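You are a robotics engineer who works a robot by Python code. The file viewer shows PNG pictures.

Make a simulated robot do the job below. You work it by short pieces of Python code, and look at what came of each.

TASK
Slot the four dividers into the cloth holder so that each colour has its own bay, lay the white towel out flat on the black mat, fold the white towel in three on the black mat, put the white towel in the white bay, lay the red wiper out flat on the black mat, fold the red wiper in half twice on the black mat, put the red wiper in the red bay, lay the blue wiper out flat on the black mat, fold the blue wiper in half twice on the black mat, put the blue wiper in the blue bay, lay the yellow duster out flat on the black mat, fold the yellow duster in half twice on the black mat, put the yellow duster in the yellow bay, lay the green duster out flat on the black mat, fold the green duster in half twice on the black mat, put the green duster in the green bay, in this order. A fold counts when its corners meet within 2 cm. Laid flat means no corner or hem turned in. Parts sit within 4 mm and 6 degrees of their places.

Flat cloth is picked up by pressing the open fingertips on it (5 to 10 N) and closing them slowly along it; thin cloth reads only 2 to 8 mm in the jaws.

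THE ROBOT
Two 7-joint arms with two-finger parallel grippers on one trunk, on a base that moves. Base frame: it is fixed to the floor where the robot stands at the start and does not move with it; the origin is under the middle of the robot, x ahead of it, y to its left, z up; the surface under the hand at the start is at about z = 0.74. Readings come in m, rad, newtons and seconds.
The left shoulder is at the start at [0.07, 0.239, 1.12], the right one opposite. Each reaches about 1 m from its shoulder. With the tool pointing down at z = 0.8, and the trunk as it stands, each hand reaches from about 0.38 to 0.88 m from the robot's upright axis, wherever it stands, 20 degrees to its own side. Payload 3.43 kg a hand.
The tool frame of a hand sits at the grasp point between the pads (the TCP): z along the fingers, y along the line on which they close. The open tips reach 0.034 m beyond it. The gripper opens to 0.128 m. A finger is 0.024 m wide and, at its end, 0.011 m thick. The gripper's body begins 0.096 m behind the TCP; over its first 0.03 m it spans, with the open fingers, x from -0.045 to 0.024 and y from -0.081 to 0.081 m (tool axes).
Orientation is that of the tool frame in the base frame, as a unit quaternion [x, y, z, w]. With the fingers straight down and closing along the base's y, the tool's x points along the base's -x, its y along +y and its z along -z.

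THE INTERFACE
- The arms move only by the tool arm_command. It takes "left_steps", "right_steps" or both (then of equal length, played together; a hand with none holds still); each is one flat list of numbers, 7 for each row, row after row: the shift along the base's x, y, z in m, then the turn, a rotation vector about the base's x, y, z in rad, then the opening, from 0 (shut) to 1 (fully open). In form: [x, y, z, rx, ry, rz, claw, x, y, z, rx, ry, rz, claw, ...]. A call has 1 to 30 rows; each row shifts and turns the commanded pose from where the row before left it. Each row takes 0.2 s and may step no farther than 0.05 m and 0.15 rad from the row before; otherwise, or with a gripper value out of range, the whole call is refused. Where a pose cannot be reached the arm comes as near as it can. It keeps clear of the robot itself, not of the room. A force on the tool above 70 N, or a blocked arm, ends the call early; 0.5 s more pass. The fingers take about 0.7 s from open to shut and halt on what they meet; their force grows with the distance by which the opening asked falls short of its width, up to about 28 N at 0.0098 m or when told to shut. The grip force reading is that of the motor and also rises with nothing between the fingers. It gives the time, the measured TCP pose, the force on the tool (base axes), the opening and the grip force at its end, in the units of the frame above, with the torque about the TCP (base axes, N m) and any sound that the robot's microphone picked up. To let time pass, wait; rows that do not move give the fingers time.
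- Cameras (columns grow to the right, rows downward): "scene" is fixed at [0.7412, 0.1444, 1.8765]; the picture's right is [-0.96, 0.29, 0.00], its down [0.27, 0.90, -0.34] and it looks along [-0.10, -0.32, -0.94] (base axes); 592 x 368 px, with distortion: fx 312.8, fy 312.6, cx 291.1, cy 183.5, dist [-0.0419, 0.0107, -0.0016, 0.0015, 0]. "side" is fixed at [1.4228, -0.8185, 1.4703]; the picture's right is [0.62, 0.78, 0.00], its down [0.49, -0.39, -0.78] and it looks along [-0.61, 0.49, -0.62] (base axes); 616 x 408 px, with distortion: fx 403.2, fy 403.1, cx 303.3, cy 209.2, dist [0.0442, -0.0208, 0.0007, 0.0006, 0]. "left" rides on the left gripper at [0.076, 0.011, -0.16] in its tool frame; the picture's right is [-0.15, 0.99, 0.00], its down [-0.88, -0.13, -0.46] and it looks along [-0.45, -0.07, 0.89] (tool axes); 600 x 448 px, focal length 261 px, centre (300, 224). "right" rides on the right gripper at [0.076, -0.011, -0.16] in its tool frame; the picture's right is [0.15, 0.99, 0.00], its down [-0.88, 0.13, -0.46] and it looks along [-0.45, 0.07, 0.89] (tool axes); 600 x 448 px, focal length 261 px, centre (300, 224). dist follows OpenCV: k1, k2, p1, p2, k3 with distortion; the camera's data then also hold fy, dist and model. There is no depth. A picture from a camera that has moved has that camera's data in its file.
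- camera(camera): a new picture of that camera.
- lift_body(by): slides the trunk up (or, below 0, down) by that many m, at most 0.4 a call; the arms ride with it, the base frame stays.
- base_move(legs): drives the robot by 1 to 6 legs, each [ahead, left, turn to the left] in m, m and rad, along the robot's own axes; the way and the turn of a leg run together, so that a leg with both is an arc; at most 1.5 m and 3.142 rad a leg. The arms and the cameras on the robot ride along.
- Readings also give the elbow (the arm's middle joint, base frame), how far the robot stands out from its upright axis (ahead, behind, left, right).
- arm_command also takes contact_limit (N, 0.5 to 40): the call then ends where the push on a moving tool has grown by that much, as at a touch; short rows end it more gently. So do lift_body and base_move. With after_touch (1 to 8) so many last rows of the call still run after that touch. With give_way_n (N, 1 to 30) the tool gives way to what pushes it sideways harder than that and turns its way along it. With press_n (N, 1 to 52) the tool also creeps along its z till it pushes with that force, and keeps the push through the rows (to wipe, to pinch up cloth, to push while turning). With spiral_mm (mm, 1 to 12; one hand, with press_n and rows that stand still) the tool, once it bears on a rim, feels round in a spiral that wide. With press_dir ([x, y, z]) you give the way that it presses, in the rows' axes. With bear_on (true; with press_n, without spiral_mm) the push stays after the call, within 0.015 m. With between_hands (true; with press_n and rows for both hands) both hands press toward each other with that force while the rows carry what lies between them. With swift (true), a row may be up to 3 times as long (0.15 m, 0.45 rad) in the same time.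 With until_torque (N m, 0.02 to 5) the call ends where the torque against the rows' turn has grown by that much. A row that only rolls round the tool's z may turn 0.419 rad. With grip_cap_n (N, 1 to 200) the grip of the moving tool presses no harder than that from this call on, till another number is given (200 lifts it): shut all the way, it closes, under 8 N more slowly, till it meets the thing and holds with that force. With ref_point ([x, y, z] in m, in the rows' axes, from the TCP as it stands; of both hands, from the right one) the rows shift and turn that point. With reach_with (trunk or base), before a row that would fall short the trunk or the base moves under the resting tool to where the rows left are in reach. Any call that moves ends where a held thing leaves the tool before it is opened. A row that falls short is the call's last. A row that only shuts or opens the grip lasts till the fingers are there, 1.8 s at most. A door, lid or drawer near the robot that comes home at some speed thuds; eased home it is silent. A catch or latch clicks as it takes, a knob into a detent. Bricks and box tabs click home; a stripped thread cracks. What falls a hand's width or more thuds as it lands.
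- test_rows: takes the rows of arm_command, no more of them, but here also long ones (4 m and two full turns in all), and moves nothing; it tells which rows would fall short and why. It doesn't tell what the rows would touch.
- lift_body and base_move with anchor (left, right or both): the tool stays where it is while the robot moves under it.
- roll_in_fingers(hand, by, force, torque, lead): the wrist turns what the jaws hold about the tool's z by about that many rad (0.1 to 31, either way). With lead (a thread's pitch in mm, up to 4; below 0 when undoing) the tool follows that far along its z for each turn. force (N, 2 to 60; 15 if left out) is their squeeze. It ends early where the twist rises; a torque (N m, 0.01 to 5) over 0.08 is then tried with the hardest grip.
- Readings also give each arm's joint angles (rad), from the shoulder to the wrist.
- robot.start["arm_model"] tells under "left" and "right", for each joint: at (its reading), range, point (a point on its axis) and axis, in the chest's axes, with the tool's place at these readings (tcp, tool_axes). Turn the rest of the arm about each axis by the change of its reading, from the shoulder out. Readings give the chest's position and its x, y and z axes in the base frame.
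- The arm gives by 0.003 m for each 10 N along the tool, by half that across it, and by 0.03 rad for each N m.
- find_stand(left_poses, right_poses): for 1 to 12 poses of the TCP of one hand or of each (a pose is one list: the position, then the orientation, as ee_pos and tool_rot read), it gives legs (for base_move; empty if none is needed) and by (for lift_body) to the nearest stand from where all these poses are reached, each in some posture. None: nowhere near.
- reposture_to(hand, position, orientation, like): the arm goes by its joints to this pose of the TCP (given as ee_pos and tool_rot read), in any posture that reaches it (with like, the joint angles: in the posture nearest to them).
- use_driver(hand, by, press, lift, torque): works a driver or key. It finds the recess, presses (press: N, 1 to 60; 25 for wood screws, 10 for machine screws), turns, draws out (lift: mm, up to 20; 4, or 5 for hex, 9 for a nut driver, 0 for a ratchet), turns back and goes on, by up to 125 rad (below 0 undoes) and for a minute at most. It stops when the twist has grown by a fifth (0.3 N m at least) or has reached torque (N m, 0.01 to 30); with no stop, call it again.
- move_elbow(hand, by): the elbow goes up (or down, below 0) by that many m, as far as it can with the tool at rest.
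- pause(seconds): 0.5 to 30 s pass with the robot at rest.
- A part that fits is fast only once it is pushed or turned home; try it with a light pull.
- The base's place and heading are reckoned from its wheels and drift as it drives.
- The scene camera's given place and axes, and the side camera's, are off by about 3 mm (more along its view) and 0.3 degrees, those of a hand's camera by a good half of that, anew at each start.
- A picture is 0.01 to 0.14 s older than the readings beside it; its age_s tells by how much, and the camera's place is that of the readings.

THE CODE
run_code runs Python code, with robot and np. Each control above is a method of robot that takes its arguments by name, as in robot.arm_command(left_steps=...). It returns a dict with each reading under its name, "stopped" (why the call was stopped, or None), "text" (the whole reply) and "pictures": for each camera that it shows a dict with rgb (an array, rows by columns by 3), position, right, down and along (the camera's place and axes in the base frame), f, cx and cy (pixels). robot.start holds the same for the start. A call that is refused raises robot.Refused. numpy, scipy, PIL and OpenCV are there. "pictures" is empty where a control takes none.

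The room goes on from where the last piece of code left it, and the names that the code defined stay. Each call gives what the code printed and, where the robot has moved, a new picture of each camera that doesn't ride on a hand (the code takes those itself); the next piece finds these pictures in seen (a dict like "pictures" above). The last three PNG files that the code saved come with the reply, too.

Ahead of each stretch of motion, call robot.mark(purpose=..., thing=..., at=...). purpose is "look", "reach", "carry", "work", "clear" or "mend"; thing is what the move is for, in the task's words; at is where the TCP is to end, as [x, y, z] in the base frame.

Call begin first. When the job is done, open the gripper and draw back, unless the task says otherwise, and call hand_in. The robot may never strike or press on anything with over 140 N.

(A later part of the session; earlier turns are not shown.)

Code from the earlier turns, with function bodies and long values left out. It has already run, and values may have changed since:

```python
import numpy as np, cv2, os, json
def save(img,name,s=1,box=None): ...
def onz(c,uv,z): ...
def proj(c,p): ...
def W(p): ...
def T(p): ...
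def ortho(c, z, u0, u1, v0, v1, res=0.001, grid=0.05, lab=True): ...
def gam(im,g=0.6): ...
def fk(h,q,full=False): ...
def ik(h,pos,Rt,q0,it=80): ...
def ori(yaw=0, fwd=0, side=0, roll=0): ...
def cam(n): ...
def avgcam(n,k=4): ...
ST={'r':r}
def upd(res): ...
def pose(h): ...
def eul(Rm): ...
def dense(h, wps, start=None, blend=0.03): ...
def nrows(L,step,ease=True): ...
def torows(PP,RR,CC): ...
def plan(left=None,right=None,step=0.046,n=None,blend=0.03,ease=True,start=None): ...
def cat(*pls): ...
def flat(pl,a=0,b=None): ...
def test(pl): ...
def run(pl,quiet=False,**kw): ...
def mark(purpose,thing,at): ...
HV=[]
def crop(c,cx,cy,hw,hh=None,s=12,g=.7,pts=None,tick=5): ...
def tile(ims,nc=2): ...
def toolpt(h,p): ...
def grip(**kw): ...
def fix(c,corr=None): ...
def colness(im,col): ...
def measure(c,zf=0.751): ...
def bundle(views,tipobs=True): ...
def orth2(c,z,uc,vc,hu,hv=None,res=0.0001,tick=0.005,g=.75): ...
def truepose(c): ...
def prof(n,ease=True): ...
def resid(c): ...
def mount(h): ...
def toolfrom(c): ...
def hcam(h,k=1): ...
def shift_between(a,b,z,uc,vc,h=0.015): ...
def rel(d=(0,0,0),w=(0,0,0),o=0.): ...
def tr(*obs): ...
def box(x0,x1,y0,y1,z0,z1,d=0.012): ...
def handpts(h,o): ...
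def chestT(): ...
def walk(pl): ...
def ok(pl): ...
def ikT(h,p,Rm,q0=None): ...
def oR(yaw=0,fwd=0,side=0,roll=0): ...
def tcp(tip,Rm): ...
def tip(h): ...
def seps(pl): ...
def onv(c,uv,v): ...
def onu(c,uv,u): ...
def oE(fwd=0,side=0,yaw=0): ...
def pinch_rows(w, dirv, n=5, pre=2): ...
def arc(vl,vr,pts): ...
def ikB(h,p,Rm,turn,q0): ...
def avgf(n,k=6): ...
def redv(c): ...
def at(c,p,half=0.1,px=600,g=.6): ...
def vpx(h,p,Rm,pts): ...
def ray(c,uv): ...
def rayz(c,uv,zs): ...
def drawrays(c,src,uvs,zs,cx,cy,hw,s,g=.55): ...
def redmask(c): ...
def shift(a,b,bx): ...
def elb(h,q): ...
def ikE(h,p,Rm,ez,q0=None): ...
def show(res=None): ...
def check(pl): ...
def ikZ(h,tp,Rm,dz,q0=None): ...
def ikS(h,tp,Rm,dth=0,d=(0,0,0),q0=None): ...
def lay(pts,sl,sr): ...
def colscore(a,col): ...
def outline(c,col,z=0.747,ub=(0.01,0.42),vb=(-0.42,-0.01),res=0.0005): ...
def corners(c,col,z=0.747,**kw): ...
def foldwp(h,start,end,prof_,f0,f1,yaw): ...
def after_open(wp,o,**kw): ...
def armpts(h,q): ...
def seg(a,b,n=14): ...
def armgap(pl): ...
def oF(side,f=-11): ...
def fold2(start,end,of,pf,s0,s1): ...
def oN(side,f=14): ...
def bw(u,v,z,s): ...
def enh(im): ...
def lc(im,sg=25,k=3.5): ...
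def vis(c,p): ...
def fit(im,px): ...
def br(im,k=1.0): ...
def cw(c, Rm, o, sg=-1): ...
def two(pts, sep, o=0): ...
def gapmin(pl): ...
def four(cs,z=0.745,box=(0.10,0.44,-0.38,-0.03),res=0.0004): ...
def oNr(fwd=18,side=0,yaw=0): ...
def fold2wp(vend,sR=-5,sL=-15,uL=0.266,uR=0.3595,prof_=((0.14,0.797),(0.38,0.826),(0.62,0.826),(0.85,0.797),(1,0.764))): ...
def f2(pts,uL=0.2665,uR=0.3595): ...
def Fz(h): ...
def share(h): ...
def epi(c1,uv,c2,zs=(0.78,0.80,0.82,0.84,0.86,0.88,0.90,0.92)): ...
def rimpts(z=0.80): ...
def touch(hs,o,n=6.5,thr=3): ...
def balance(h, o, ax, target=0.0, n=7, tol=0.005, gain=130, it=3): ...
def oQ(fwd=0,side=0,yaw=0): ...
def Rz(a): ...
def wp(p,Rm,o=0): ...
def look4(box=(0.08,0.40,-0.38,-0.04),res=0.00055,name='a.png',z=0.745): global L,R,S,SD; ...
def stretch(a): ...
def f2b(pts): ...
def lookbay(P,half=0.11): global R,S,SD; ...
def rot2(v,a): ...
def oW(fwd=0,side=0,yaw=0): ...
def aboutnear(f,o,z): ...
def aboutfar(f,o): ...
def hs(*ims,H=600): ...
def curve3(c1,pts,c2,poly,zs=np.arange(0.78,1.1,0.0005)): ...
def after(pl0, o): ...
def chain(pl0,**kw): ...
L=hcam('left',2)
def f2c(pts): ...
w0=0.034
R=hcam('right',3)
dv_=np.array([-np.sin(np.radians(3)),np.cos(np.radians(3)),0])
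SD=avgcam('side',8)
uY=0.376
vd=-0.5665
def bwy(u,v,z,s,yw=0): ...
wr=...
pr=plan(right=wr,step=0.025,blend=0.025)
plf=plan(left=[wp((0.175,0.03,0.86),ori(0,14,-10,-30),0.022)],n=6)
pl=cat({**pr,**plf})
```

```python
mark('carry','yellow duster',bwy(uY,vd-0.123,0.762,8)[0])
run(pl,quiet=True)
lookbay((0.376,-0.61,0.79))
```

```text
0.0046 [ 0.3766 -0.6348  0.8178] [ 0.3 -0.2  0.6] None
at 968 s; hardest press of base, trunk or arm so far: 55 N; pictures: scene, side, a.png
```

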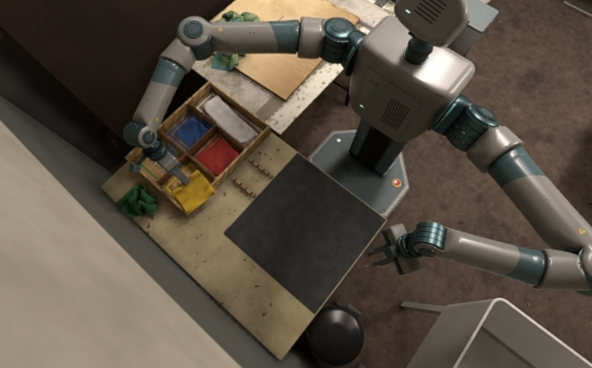

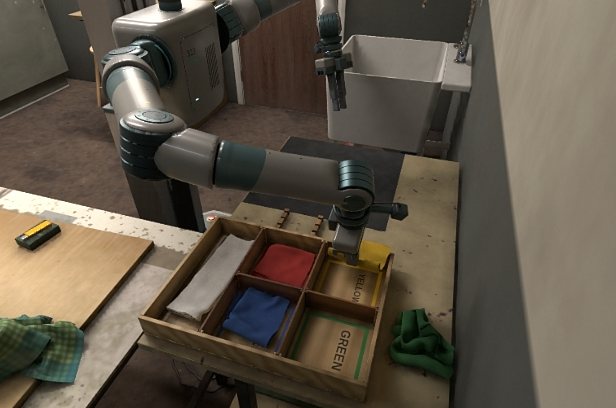

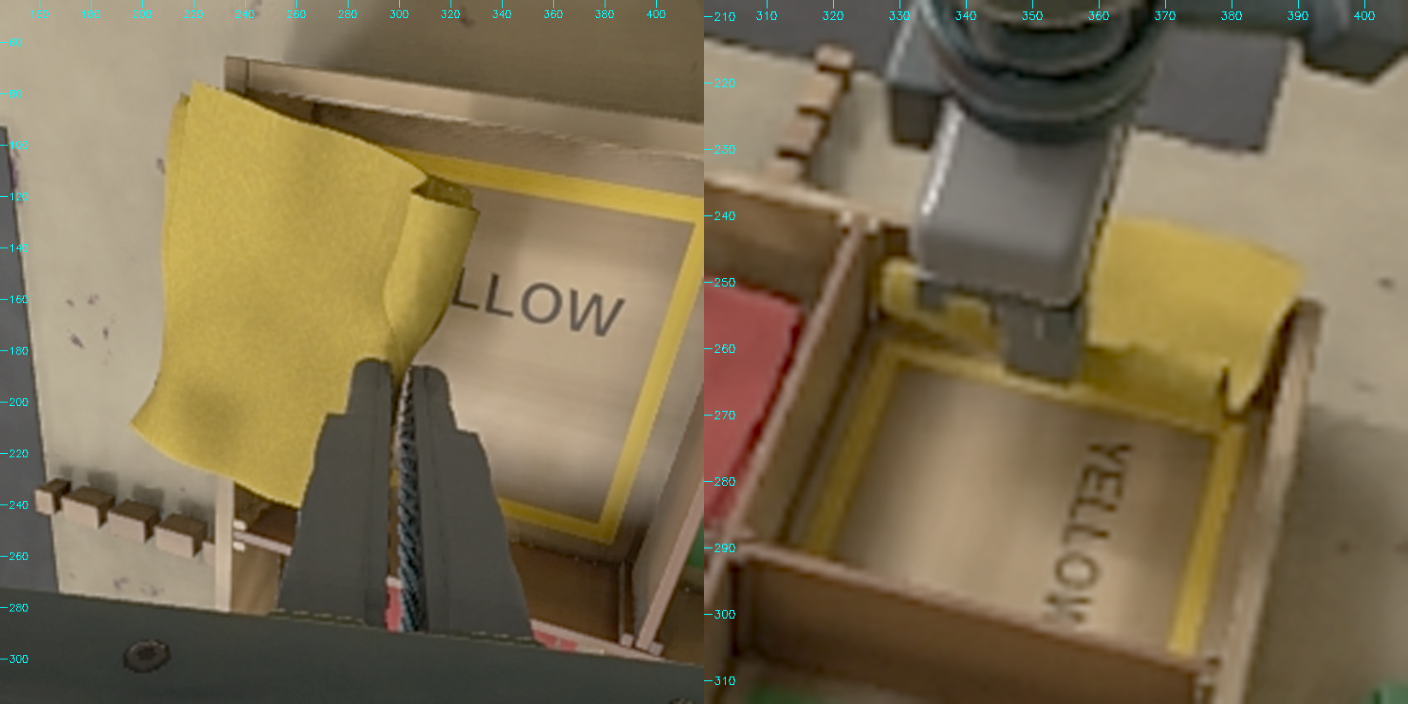

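```python
wr=[bwy(uY,vd-0.089,0.802,18),bwy(uY,vd-0.109,0.783,16),bwy(uY,vd-0.119,0.769,12),bwy(uY,vd-0.123,0.762,8)]
pl=plan(right=wr,step=0.014,blend=0.02); print(len(pl['right']))
if ok(pl):
    run(pl,quiet=True)
    lookbay((0.376,-0.65,0.76))
    save(ortho(fix(R),0.755,0.285,0.465,-0.74,-0.555,0.00025,0.02),'b.png')
```

```text
9
hands apart (0.587, 0) max u {'left': 0.224, 'right': 0.477} body z {'left': 0.975, 'right': 0.879} finger z {'left': 0.857, 'right': 0.76}
 | right elbow z>=1.12 margin (0.59, 3) q [ 1.65  0.87 -1.97  1.18 -1.25  1.24  0.23]
rows 9 | every row is in reach
0.0046 [ 0.3751 -0.6889  0.7613] [-0.5  0.6  1.1] None
at 970 s; hardest press of base, trunk or arm so far: 55 N; pictures: scene, side, a.png, b.png
```

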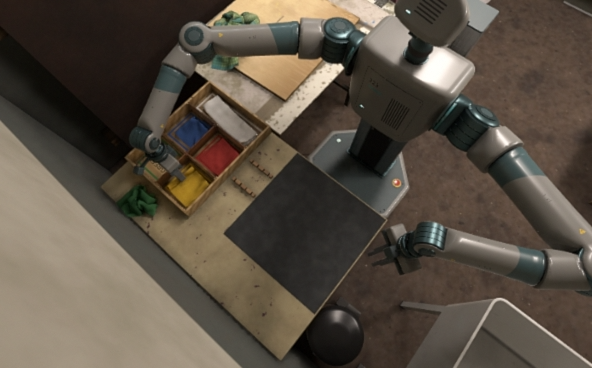

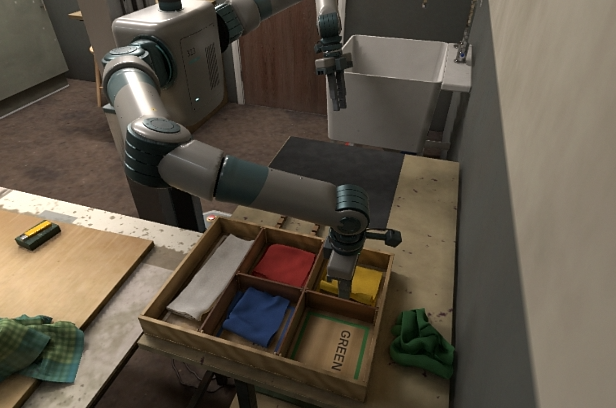

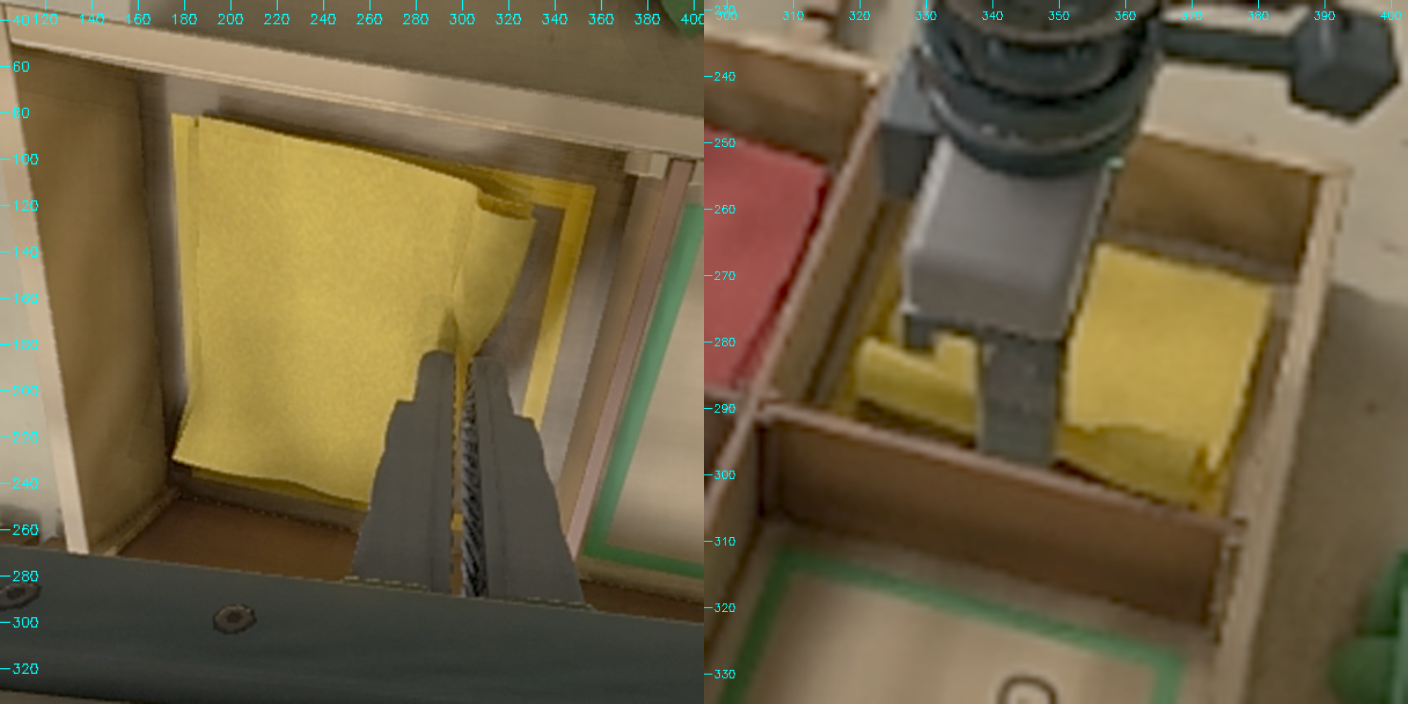

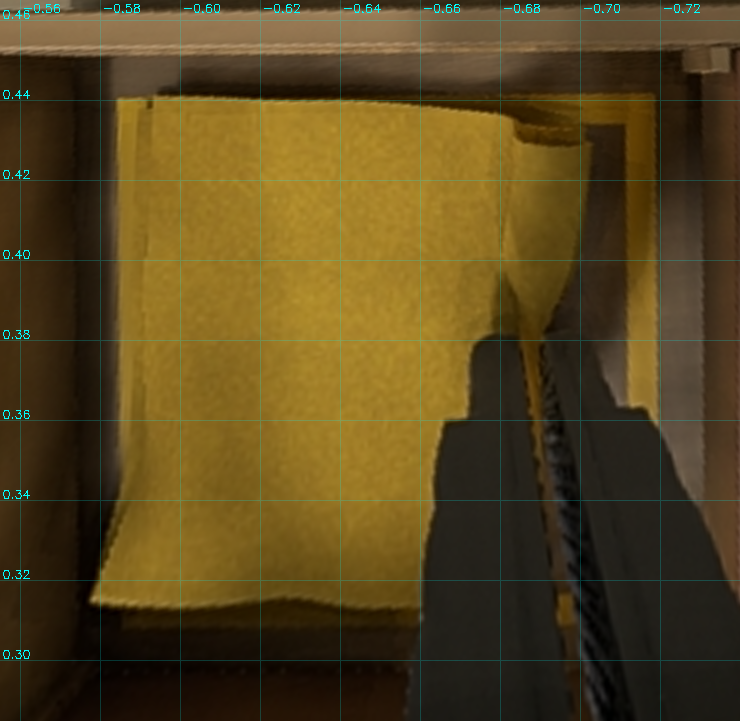

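```python
op={'right':[rel((0,0.000,0.001),o=0.012),rel((0,0.001,0.002),o=0.026),rel(o=0.026)]}
wr=[wp((0.376,-0.690,0.792),oR(0,0,4),0.026),wp((0.385,-0.680,0.825),oR(0,4,0),0.028)]
pl=chain(op,right=wr,step=0.018,blend=0.015)
if ok(pl):
    mark('clear','yellow duster',wr[-1][0])
    run(pl,quiet=True)
    lookbay((0.376,-0.65,0.76))
    save(hs(stretch(ortho(fix(R),0.755,0.285,0.465,-0.74,-0.555,0.00025,0.02)),gam(R['rgb'],.7),H=720),'b.png')
```

```text
hands apart (0.588, 8) max u {'left': 0.224, 'right': 0.475} body z {'left': 0.975, 'right': 0.879} finger z {'left': 0.857, 'right': 0.759}
 | right elbow z>=1.12 margin (0.57, 3) q [ 1.79  0.87 -2.    1.34 -1.4   1.29  0.42]
rows 8 | every row is in reach
0.0276 [ 0.3835 -0.6801  0.8258] [-0.1 -0.9 -0.1] None
at 972 s; hardest press of base, trunk or arm so far: 55 N; pictures: scene, side, a.png, b.png
```

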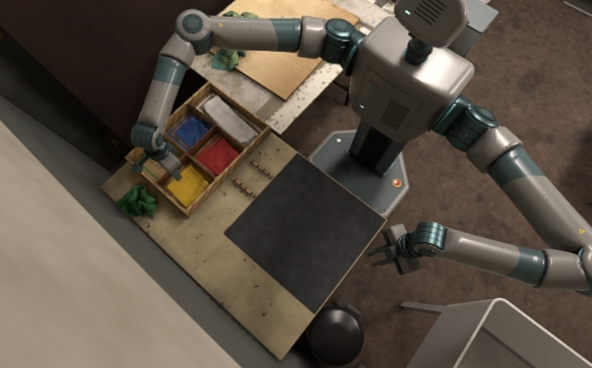

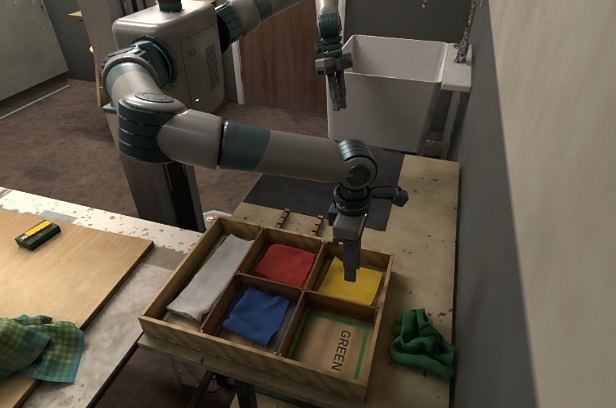

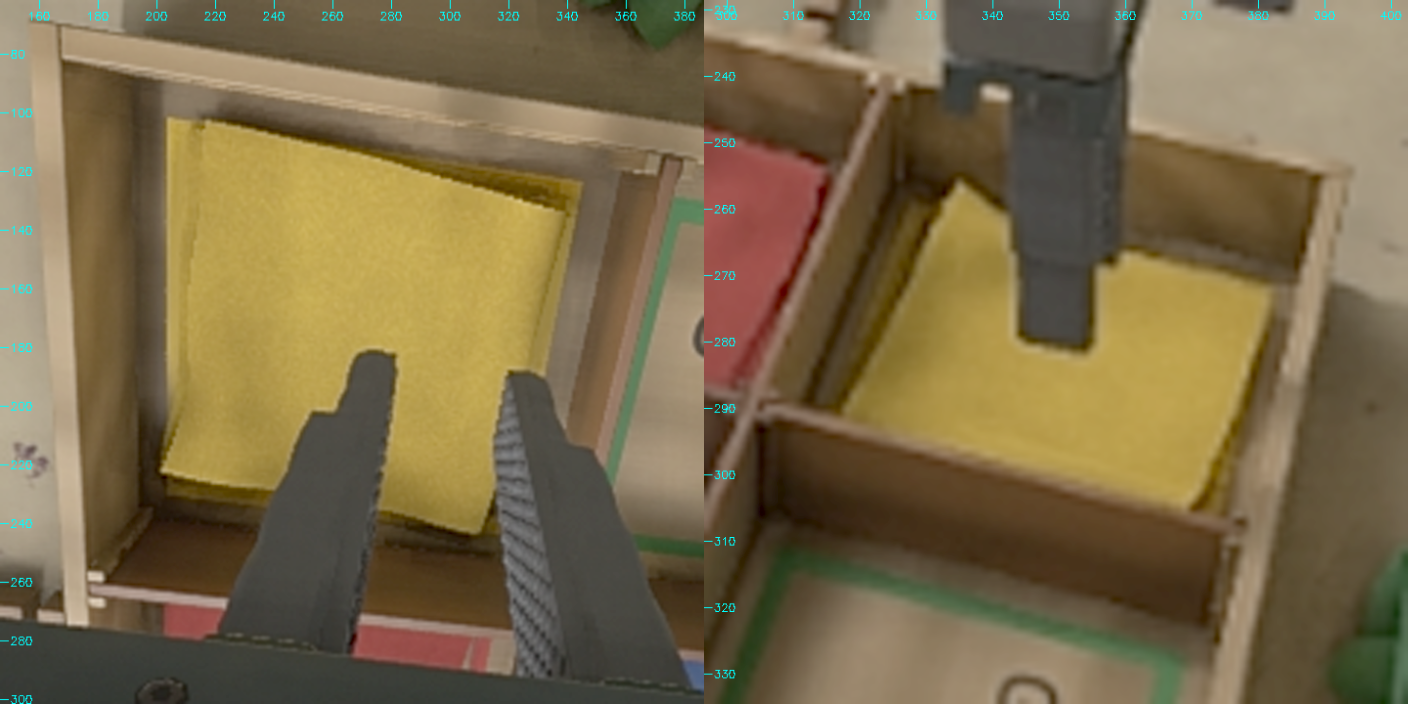

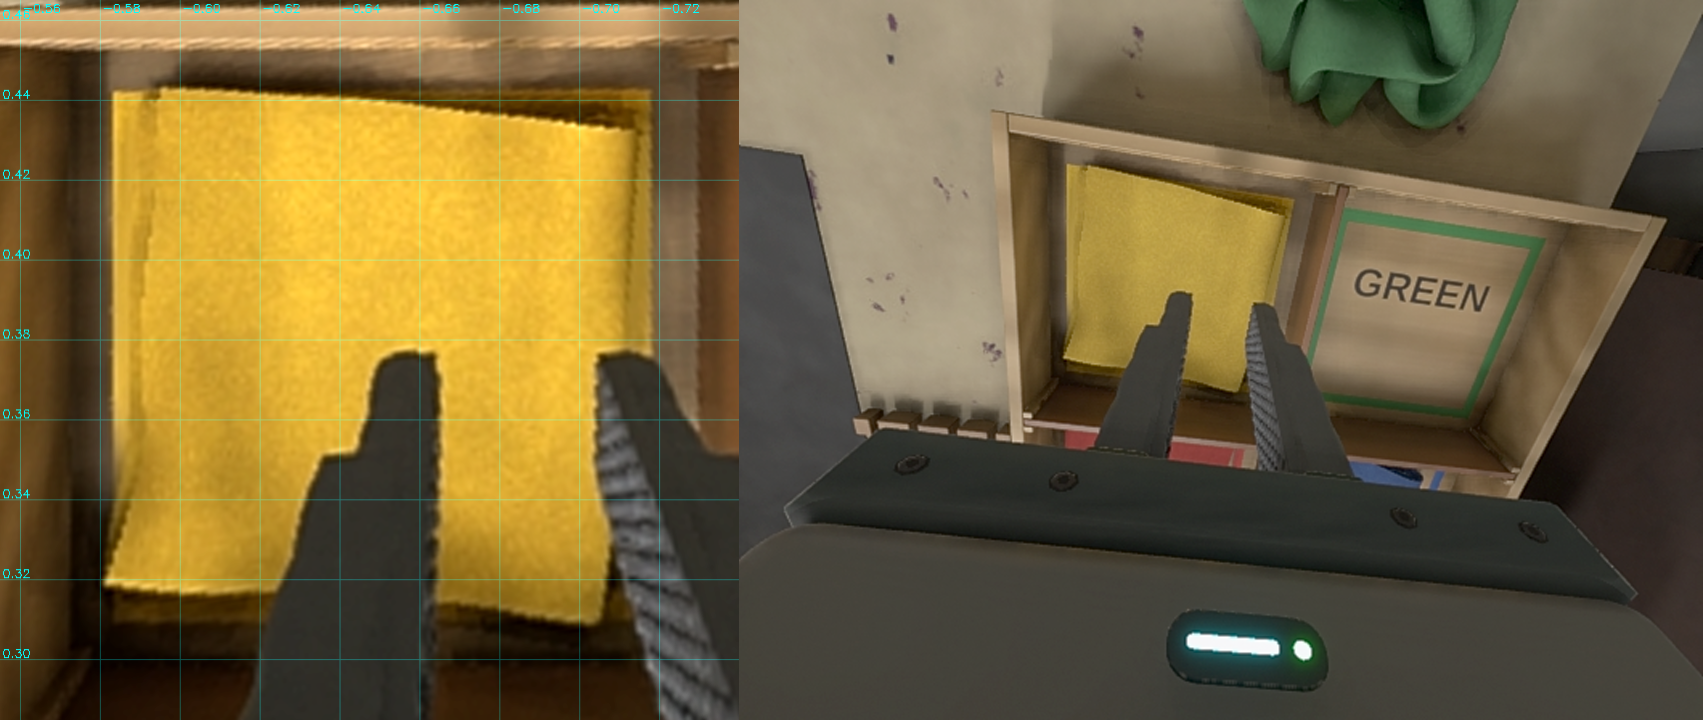

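```python
R=hcam('right',8); SD=avgcam('side',10); S=avgcam('scene',10)
save(hs(stretch(ortho(fix(R),0.754,0.41,0.46,-0.625,-0.575,0.00007,0.01)),stretch(crop(SD,378,274,12,s=30)),H=700),'a.png')
G=(0.535,-0.745,0.76)
save(hs(at(S,G,0.11,800,.55),at(SD,G,0.11,800,.55),H=800),'b.png')
cand=[]
for i,c in enumerate(HV):
    f=fix(c); P=W(np.array([[0.546,-0.668,0.745],[0.55,-0.8,0.76]])); d=P[0]-f['position']
    if d@f['along']>0.05:
        uv=proj(f,P)
        if (uv[:,0]>10).all() and (uv[:,0]<590).all() and (uv[:,1]>10).all() and (uv[:,1]<270).all(): cand.append((round(float(np.linalg.norm(d)),2),i,c['h'],uv.round().tolist()))
print(sorted(cand)[:14])
```

```text
[(0.4, 4, 'right', [[522.0, 157.0], [480.0, 259.0]]), (0.64, 329, 'right', [[103.0, 145.0], [25.0, 147.0]]), (0.7, 327, 'left', [[356.0, 146.0], [346.0, 166.0]]), (0.78, 91, 'left', [[132.0, 143.0], [85.0, 150.0]]), (0.78, 93, 'left', [[132.0, 143.0], [85.0, 150.0]]), (0.79, 320, 'left', [[377.0, 158.0], [370.0, 174.0]]), (0.79, 321, 'left', [[377.0, 158.0], [370.0, 174.0]]), (0.79, 323, 'left', [[377.0, 158.0], [370.0, 174.0]]), (0.79, 325, 'left', [[377.0, 158.0], [370.0, 174.0]]), (0.81, 34, 'left', [[424.0, 34.0], [465.0, 16.0]]), (0.82, 30, 'left', [[453.0, 63.0], [499.0, 46.0]]), (0.82, 32, 'left', [[453.0, 63.0], [499.0, 46.0]]), (0.82, 444, 'left', [[378.0, 159.0], [371.0, 175.0]]), (0.82, 446, 'left', [[378.0, 159.0], [371.0, 175.0]])]
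at 972 s; hardest press of base, trunk or arm so far: 55 N; pictures: a.png, b.png
```

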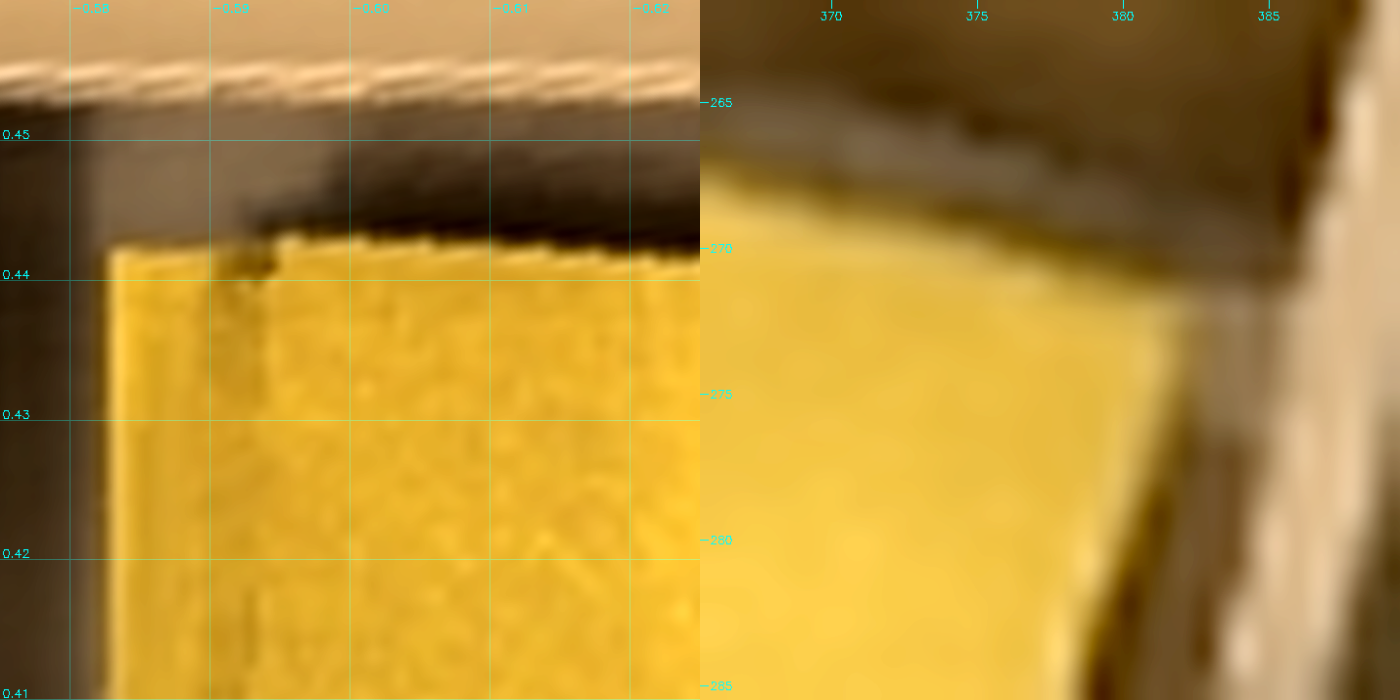

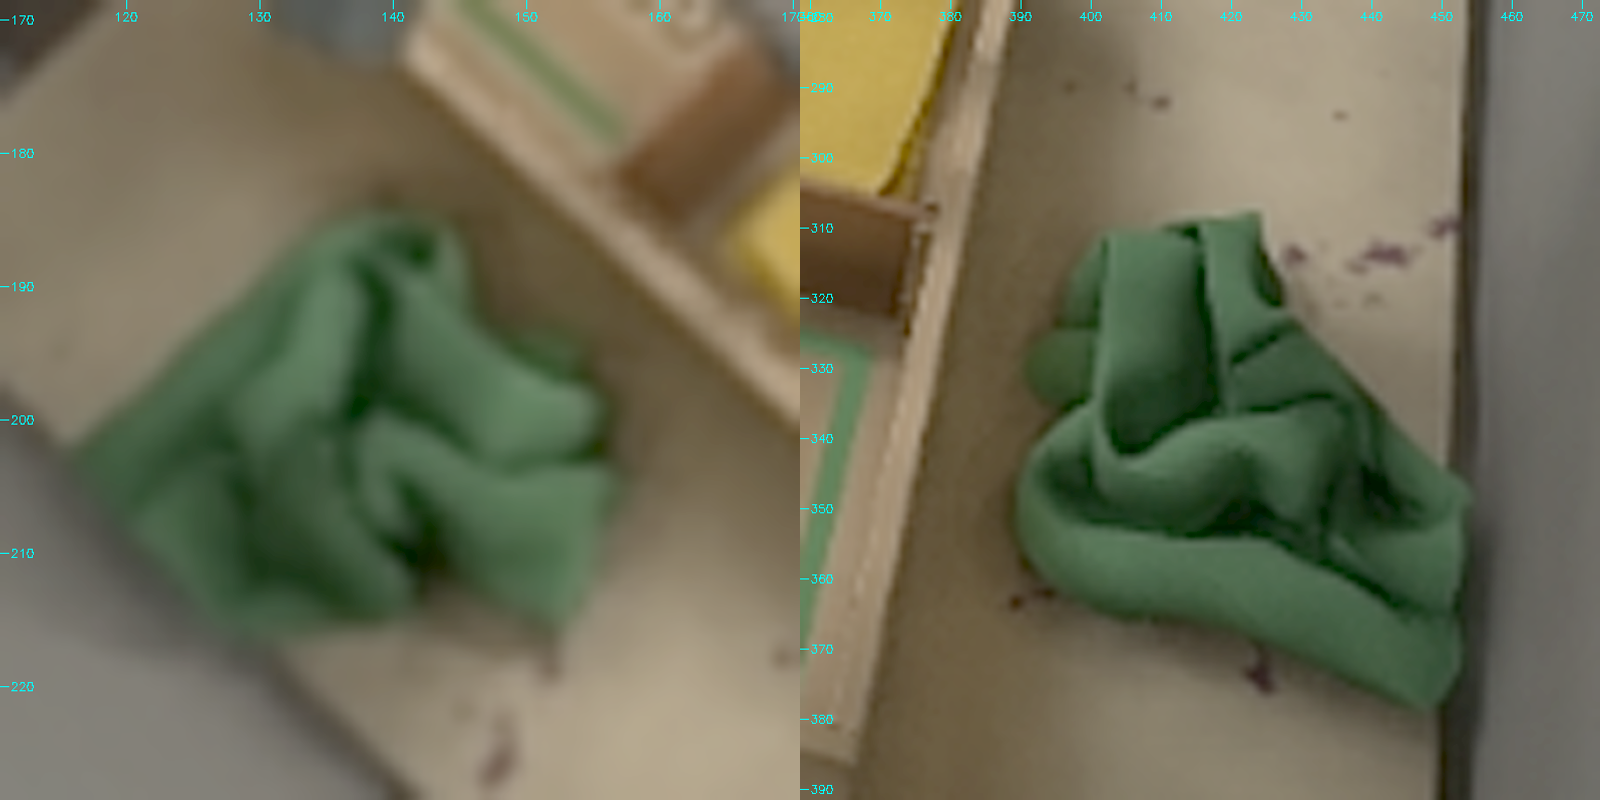

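```python
Rm=oR(-5,26,0)
pl=plan(right=[wp((0.44,-0.675,0.85),oR(-2,14,0),0.028),wp((0.515,-0.675,0.825),Rm,0.028)],blend=0.03)
if ok(pl):
    mark('reach','green duster',tcp((0.54,-0.685,0.745),Rm))
    run(pl,quiet=True)
    R=hcam('right',6); RG1=R
    save(gam(R['rgb'][40:300,200:520],.6),'a.png',4)
    save(hs(gam(ortho(fix(R),0.745,0.46,0.62,-0.84,-0.64,0.00025,0.02),.6),at(HV[4],G,0.11,700,.55),H=640),'b.png')
```

```text
hands apart (0.586, 0) max u {'left': 0.224, 'right': 0.528} body z {'left': 0.975, 'right': 0.922} finger z {'left': 0.857, 'right': 0.82}
 | right elbow z>=1.15 margin (0.54, 3) q [ 1.73  0.78 -2.    1.2  -1.59  0.92  0.56]
rows 3 | every row is in reach
at 973 s; hardest press of base, trunk or arm so far: 55 N; pictures: scene, side, a.png, b.png
```

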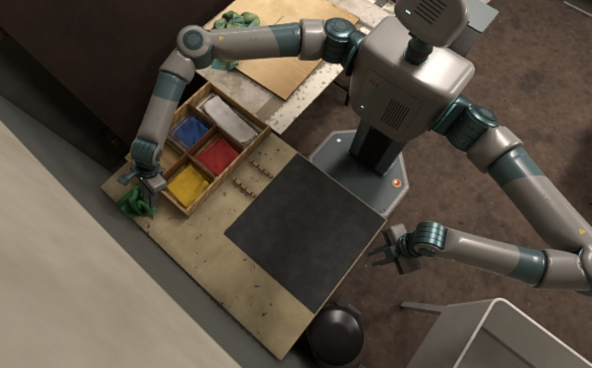

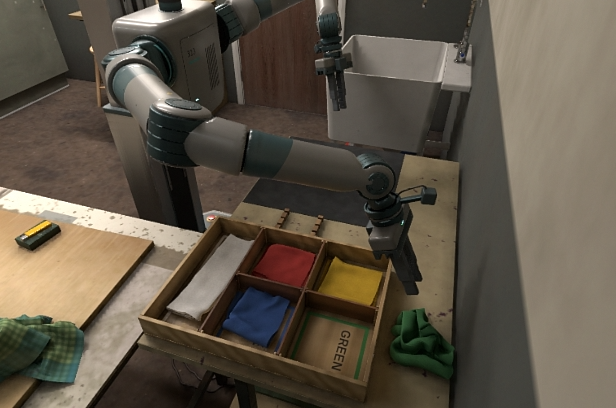

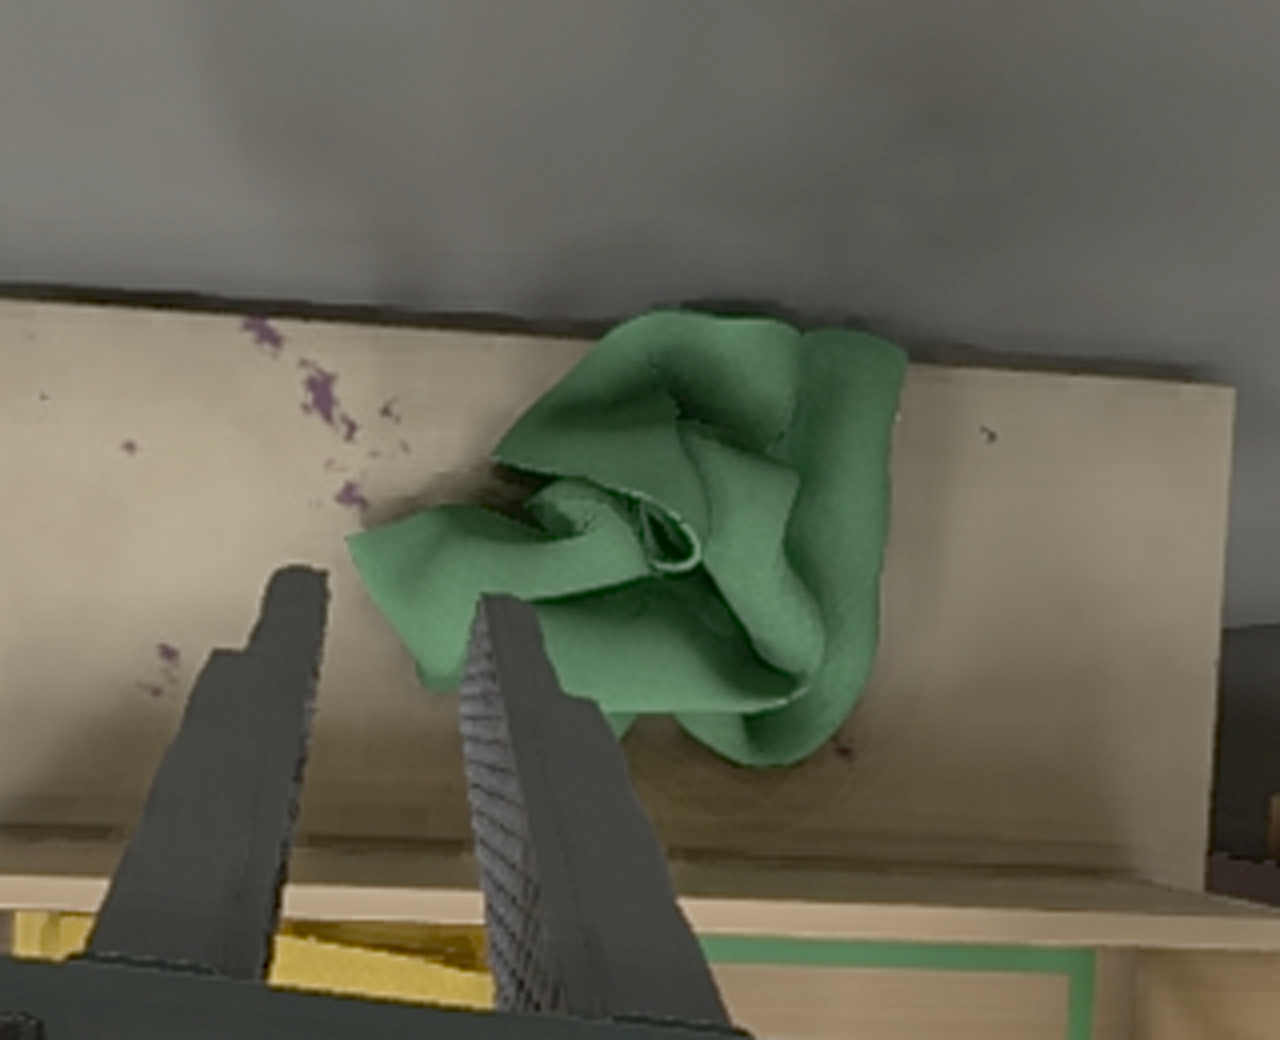

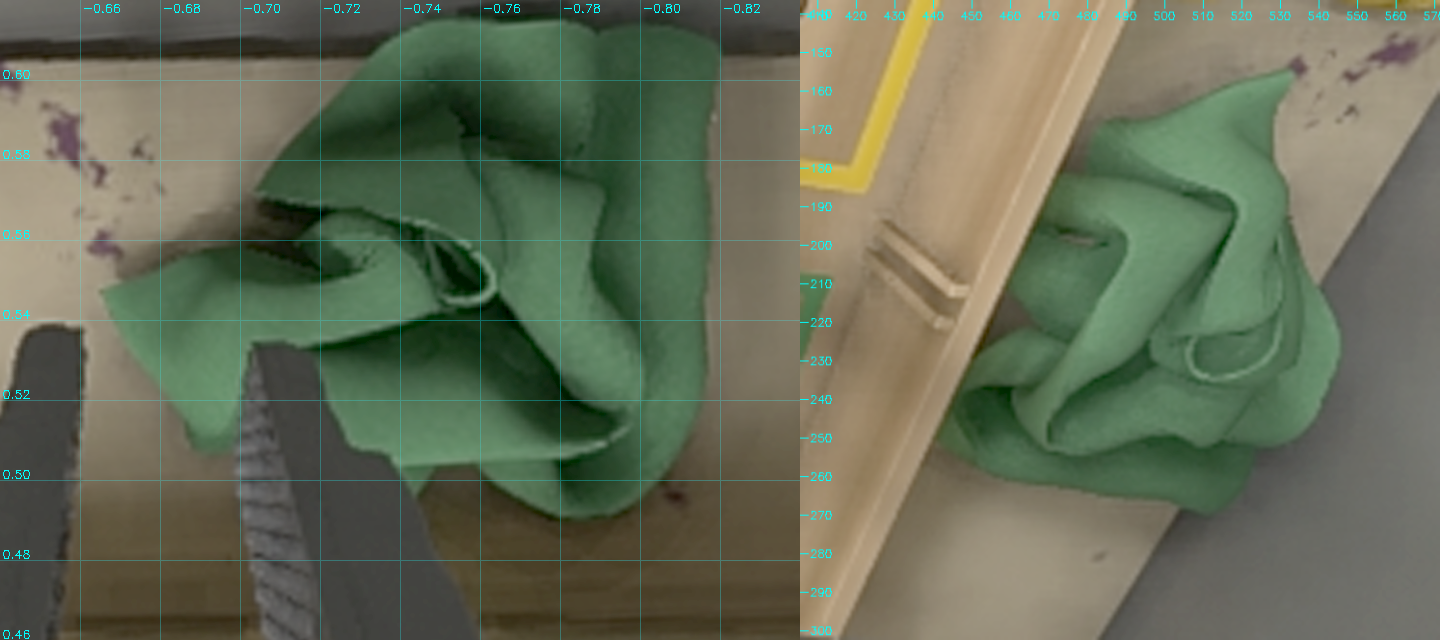

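```python
SD=avgcam('side',10); S=avgcam('scene',10); H4=HV[4]
save(hs(stretch(crop(R,312,188,36,s=10)),stretch(crop(H4,510,185,36,s=10)),stretch(crop(SD,417,322,18,s=20)),H=660),'a.png')
print('corner',tr((R,(286.3,174.3)),(H4,(534,155)),(S,(152.6,216))),tr((R,(286.3,174.3)),(H4,(534,155))))
for z in (0.742,0.75,0.76,0.77,0.78):
    P=onz(fix(R),(286.3,174.3),z); print(z,T(P).round(4),proj(fix(SD),P).round(1),proj(fix(H4),P).round(1),proj(fix(S),P).round(1))
```

```text
corner (array([ 0.5472, -0.6648,  0.7581]), [2.28, 2.04, 0.94]) (array([ 0.5449, -0.664 ,  0.7592]), [1.36, 1.51])
0.742 [ 0.5475 -0.6655  0.742 ] [424.8 312.1] [522.7 154.4] [155.1 216.7]
0.75 [ 0.5462 -0.6654  0.75  ] [424.9 309.6] [527.  155.8] [154.5 216. ]
0.76 [ 0.5446 -0.6654  0.76  ] [425.  306.4] [532.8 157.6] [153.7 215. ]
0.77 [ 0.543  -0.6653  0.77  ] [425.  303.3] [538.9 159.6] [152.9 214. ]
0.78 [ 0.5413 -0.6653  0.78  ] [425.1 300. ] [545.5 161.6] [152.1 213. ]
at 973 s; hardest press of base, trunk or arm so far: 55 N; pictures: a.png
```

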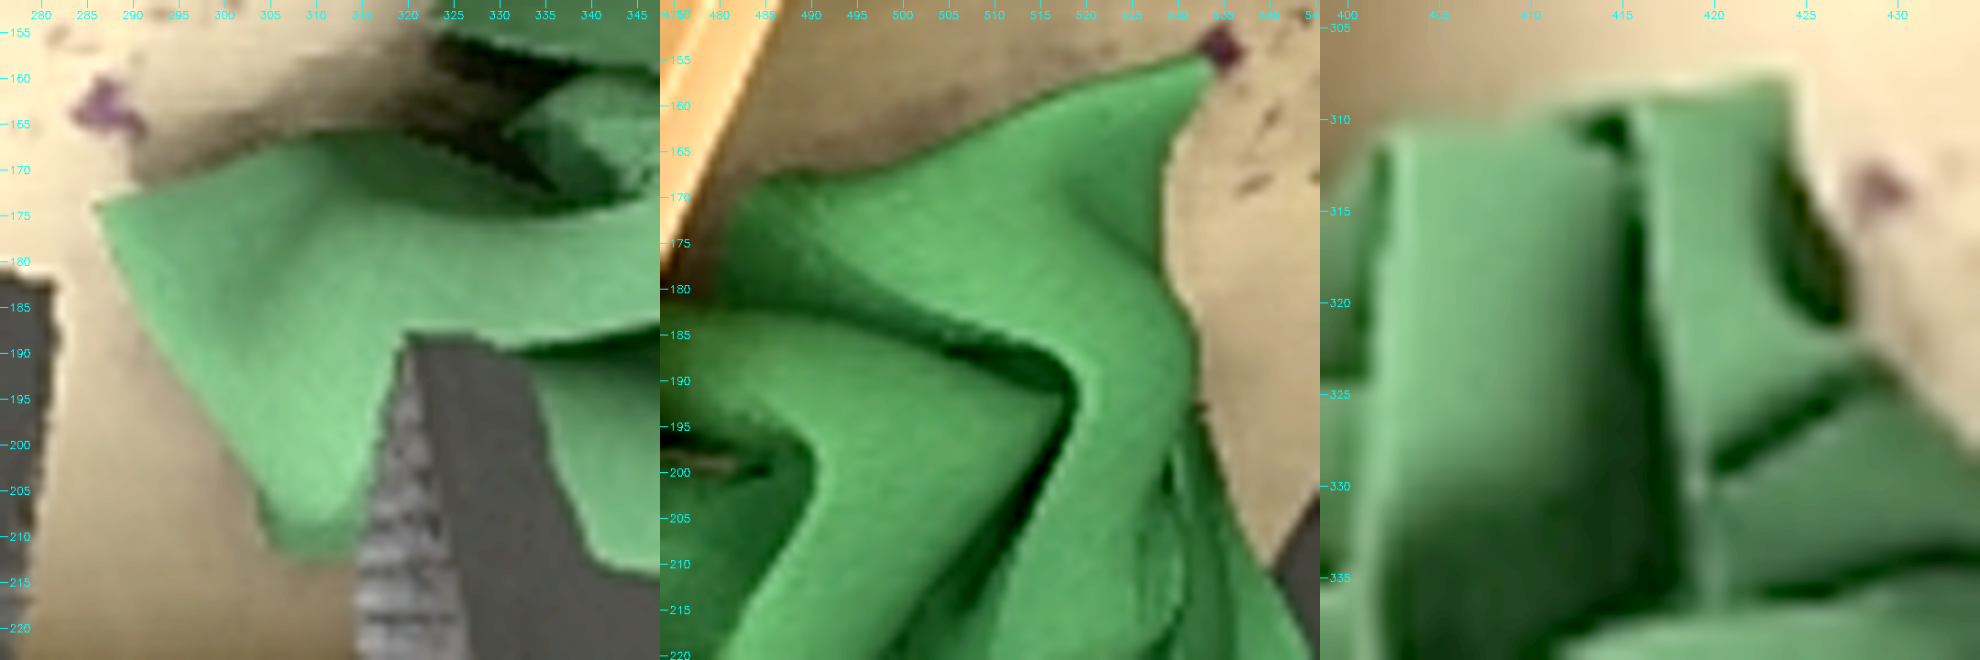

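```python
zs=np.arange(0.735,0.80,0.0003)
print(curve3(R,[(286.3,174.3),(291,184),(297,195),(303,204),(305,211)],H4,[(536,154.5),(534,155),(520,158),(505,165),(495,167.5),(484,168.5),(481,172)],zs=zs))
print(curve3(R,[(296,171),(306,166.5),(316,165.5)],H4,[(534,155),(529,165),(528.5,177)],zs=zs))
print(curve3(R,[(296,171),(306,166.5),(316,165.5),(326,168)],SD,[(424,308),(424.3,313),(426,317),(427.5,321)],zs=zs))
for f in (12,15,18):
    Rm=oR(32,f,-1.5); pl=plan(right=[wp((0.530,-0.683,0.79),Rm,0.028),wp((0.538,-0.682,0.745),Rm,0.028)]); ok(pl)
```

```text
[[ 0.5458 -0.6654  0.7524  0.0822]
 [ 0.536  -0.671   0.7509  0.0432]
 [ 0.5244 -0.6778  0.7539  0.0771]
 [ 0.5157 -0.6854  0.7452  0.0403]
 [ 0.5081 -0.6879  0.7455  0.0446]]
[[ 0.5493 -0.6754  0.756   0.0798]
 [ 0.5546 -0.6856  0.7563  0.0841]
 [ 0.5558 -0.6959  0.7587  8.4333]]
[[ 0.5527 -0.6762  0.7365  0.0045]
 [ 0.5574 -0.6868  0.7422  1.249 ]
 [ 0.5567 -0.6964  0.7545  1.6641]
 [ 0.5528 -0.7056  0.7647  0.282 ]]
hands apart (0.599, 0) max u {'left': 0.224, 'right': 0.593} body z {'left': 0.974, 'right': 0.861} finger z {'left': 0.857, 'right': 0.742}
 | right elbow z>=1.06 margin (0.14, 4) q [ 1.46  0.42 -1.81  0.27 -1.19  1.22 -0.75]
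rows 8 | right hand would fall short: row 8 (row 8: the arm is stretched; short by 0.005 m and 0.0 rad; the last pose is in reach with the trunk moved by -0.05 m; with reach_with the robot looks for a place from which the rows are in reach)
hands apart (0.599, 0) max u {'left': 0.224, 'right': 0.584} body z {'left': 0.974, 'right': 0.857} finger z {'left': 0.857, 'right': 0.741}
 | right elbow z>=1.06 margin (0.32, 4) q [ 1.46  0.47 -1.79  0.36 -1.2   1.17 -0.73]
rows 8 | every row is in reach
hands apart (0.599, 0) max u {'left': 0.224, 'right': 0.575} body z {'left': 0.974, 'right': 0.853} finger z {'left': 0.857, 'right': 0.741}
 | right elbow z>=1.06 margin (0.48, 4) q [ 1.47  0.55 -1.78  0.51 -1.2   1.1  -0.67]
rows 8 | every row is in reach
at 973 s; hardest press of base, trunk or arm so far: 55 N; pictures: scene, side
```

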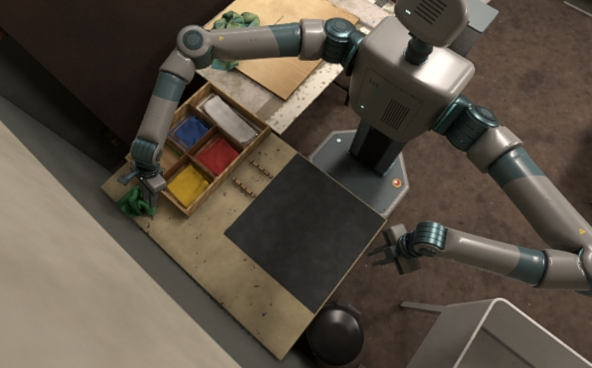

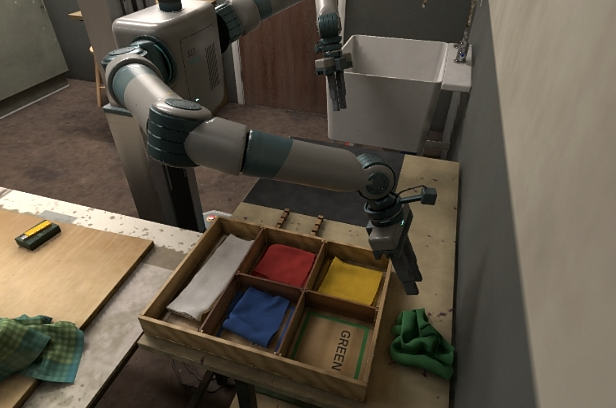

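```python
Rm=oR(30,18,-1.5); nG=np.array([-0.5,0.866,0]); w0=0.032
pl=plan(right=[wp((0.532,-0.680,0.79),Rm,w0),wp((0.539,-0.6785,0.762),Rm,w0),wp((0.541,-0.6773,0.7495),Rm,w0)],step=0.03,blend=0.012)
if ok(pl):
    run(pl,quiet=True); print(tip('right'),share('right')['F'],ST['r']['stopped'])
    R=hcam('right',4); SD=avgcam('side',6)
    save(hs(stretch(ortho(fix(R),0.746,0.49,0.59,-0.73,-0.63,0.00016,0.01)),stretch(crop(R,305,195,50,s=6,tick=10)),at(SD,(0.54,-0.69,0.76),0.06,600,.55),H=620),'a.png')
```

```text
hands apart (0.599, 0) max u {'left': 0.224, 'right': 0.579} body z {'left': 0.974, 'right': 0.857} finger z {'left': 0.857, 'right': 0.745}
 | right elbow z>=1.07 margin (0.5, 4) q [ 1.48  0.55 -1.79  0.53 -1.22  1.09 -0.61]
rows 10 | every row is in reach
[ 0.5401 -0.6749  0.7487] [ 0.2 -0.8  1.5] None
at 977 s; hardest press of base, trunk or arm so far: 55 N; pictures: scene, side, a.png
```

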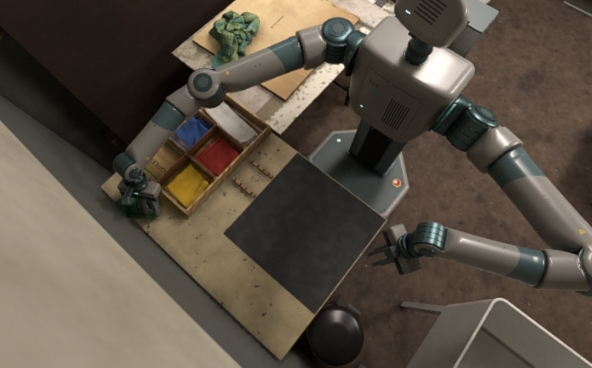

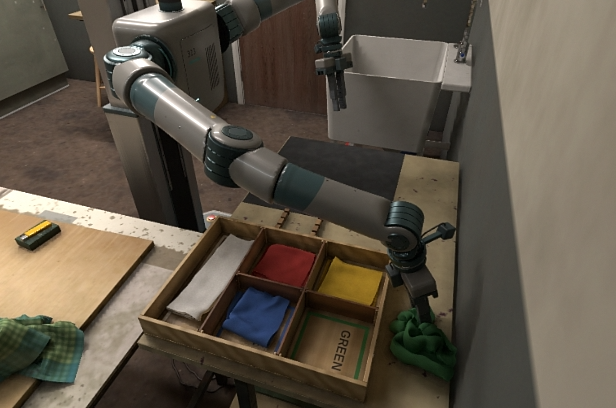

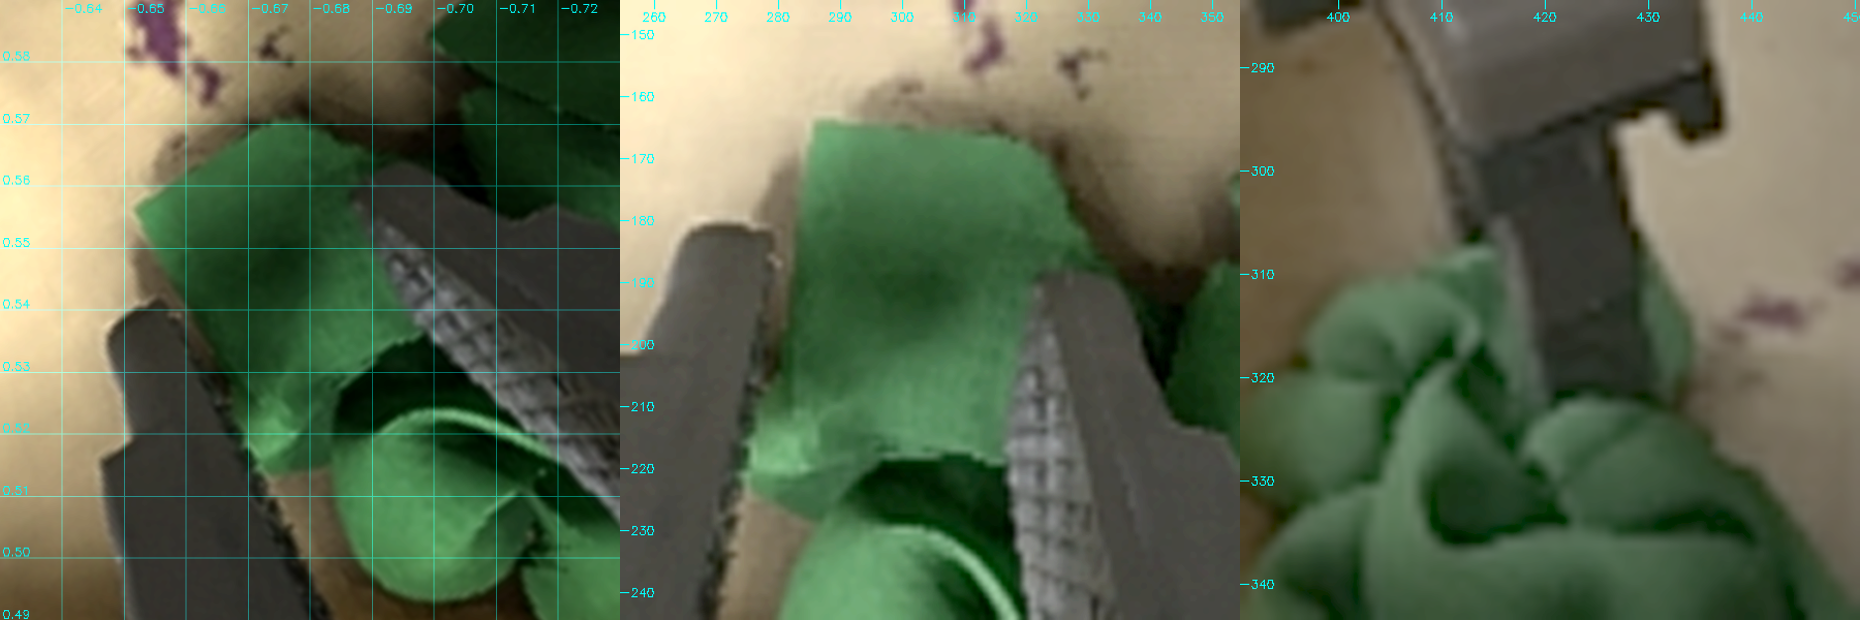

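```python
Rm=oR(30,21,-1.5)
pl=plan(right=[wp((0.5395,-0.6755,0.7565),oR(30,19,-1.5),w0),wp((0.549,-0.669,0.7565),Rm,w0),wp((0.551,-0.668,0.7495),Rm,w0)],step=0.008,blend=0.003)
if ok(pl):
    run(pl,quiet=True); touch(['right'],w0,n=6.5,thr=4); s=share('right'); print(s['du']*nG[0]+s['dv']*nG[1])
    R=hcam('right',4); SD=avgcam('side',6)
    save(hs(stretch(ortho(fix(R),0.743,0.49,0.59,-0.73,-0.63,0.00016,0.01)),stretch(crop(R,305,195,50,s=6,tick=10)),at(SD,(0.54,-0.69,0.76),0.06,600,.55),H=620),'a.png')
```

```text
hands apart (0.663, 3) max u {'left': 0.224, 'right': 0.579} body z {'left': 0.974, 'right': 0.853} finger z {'left': 0.857, 'right': 0.744}
 | right elbow z>=1.06 margin (0.52, 4) q [ 1.47  0.56 -1.75  0.56 -1.23  1.05 -0.6 ]
rows 5 | every row is in reach
right {'F': array([-1.5, -0.5,  5.3]), 'du': np.float64(-0.0119), 'dv': np.float64(-0.014)} [ 0.5519 -0.6699  0.7477]
-0.006173999999999999
at 979 s; hardest press of base, trunk or arm so far: 55 N; pictures: scene, side, a.png
```

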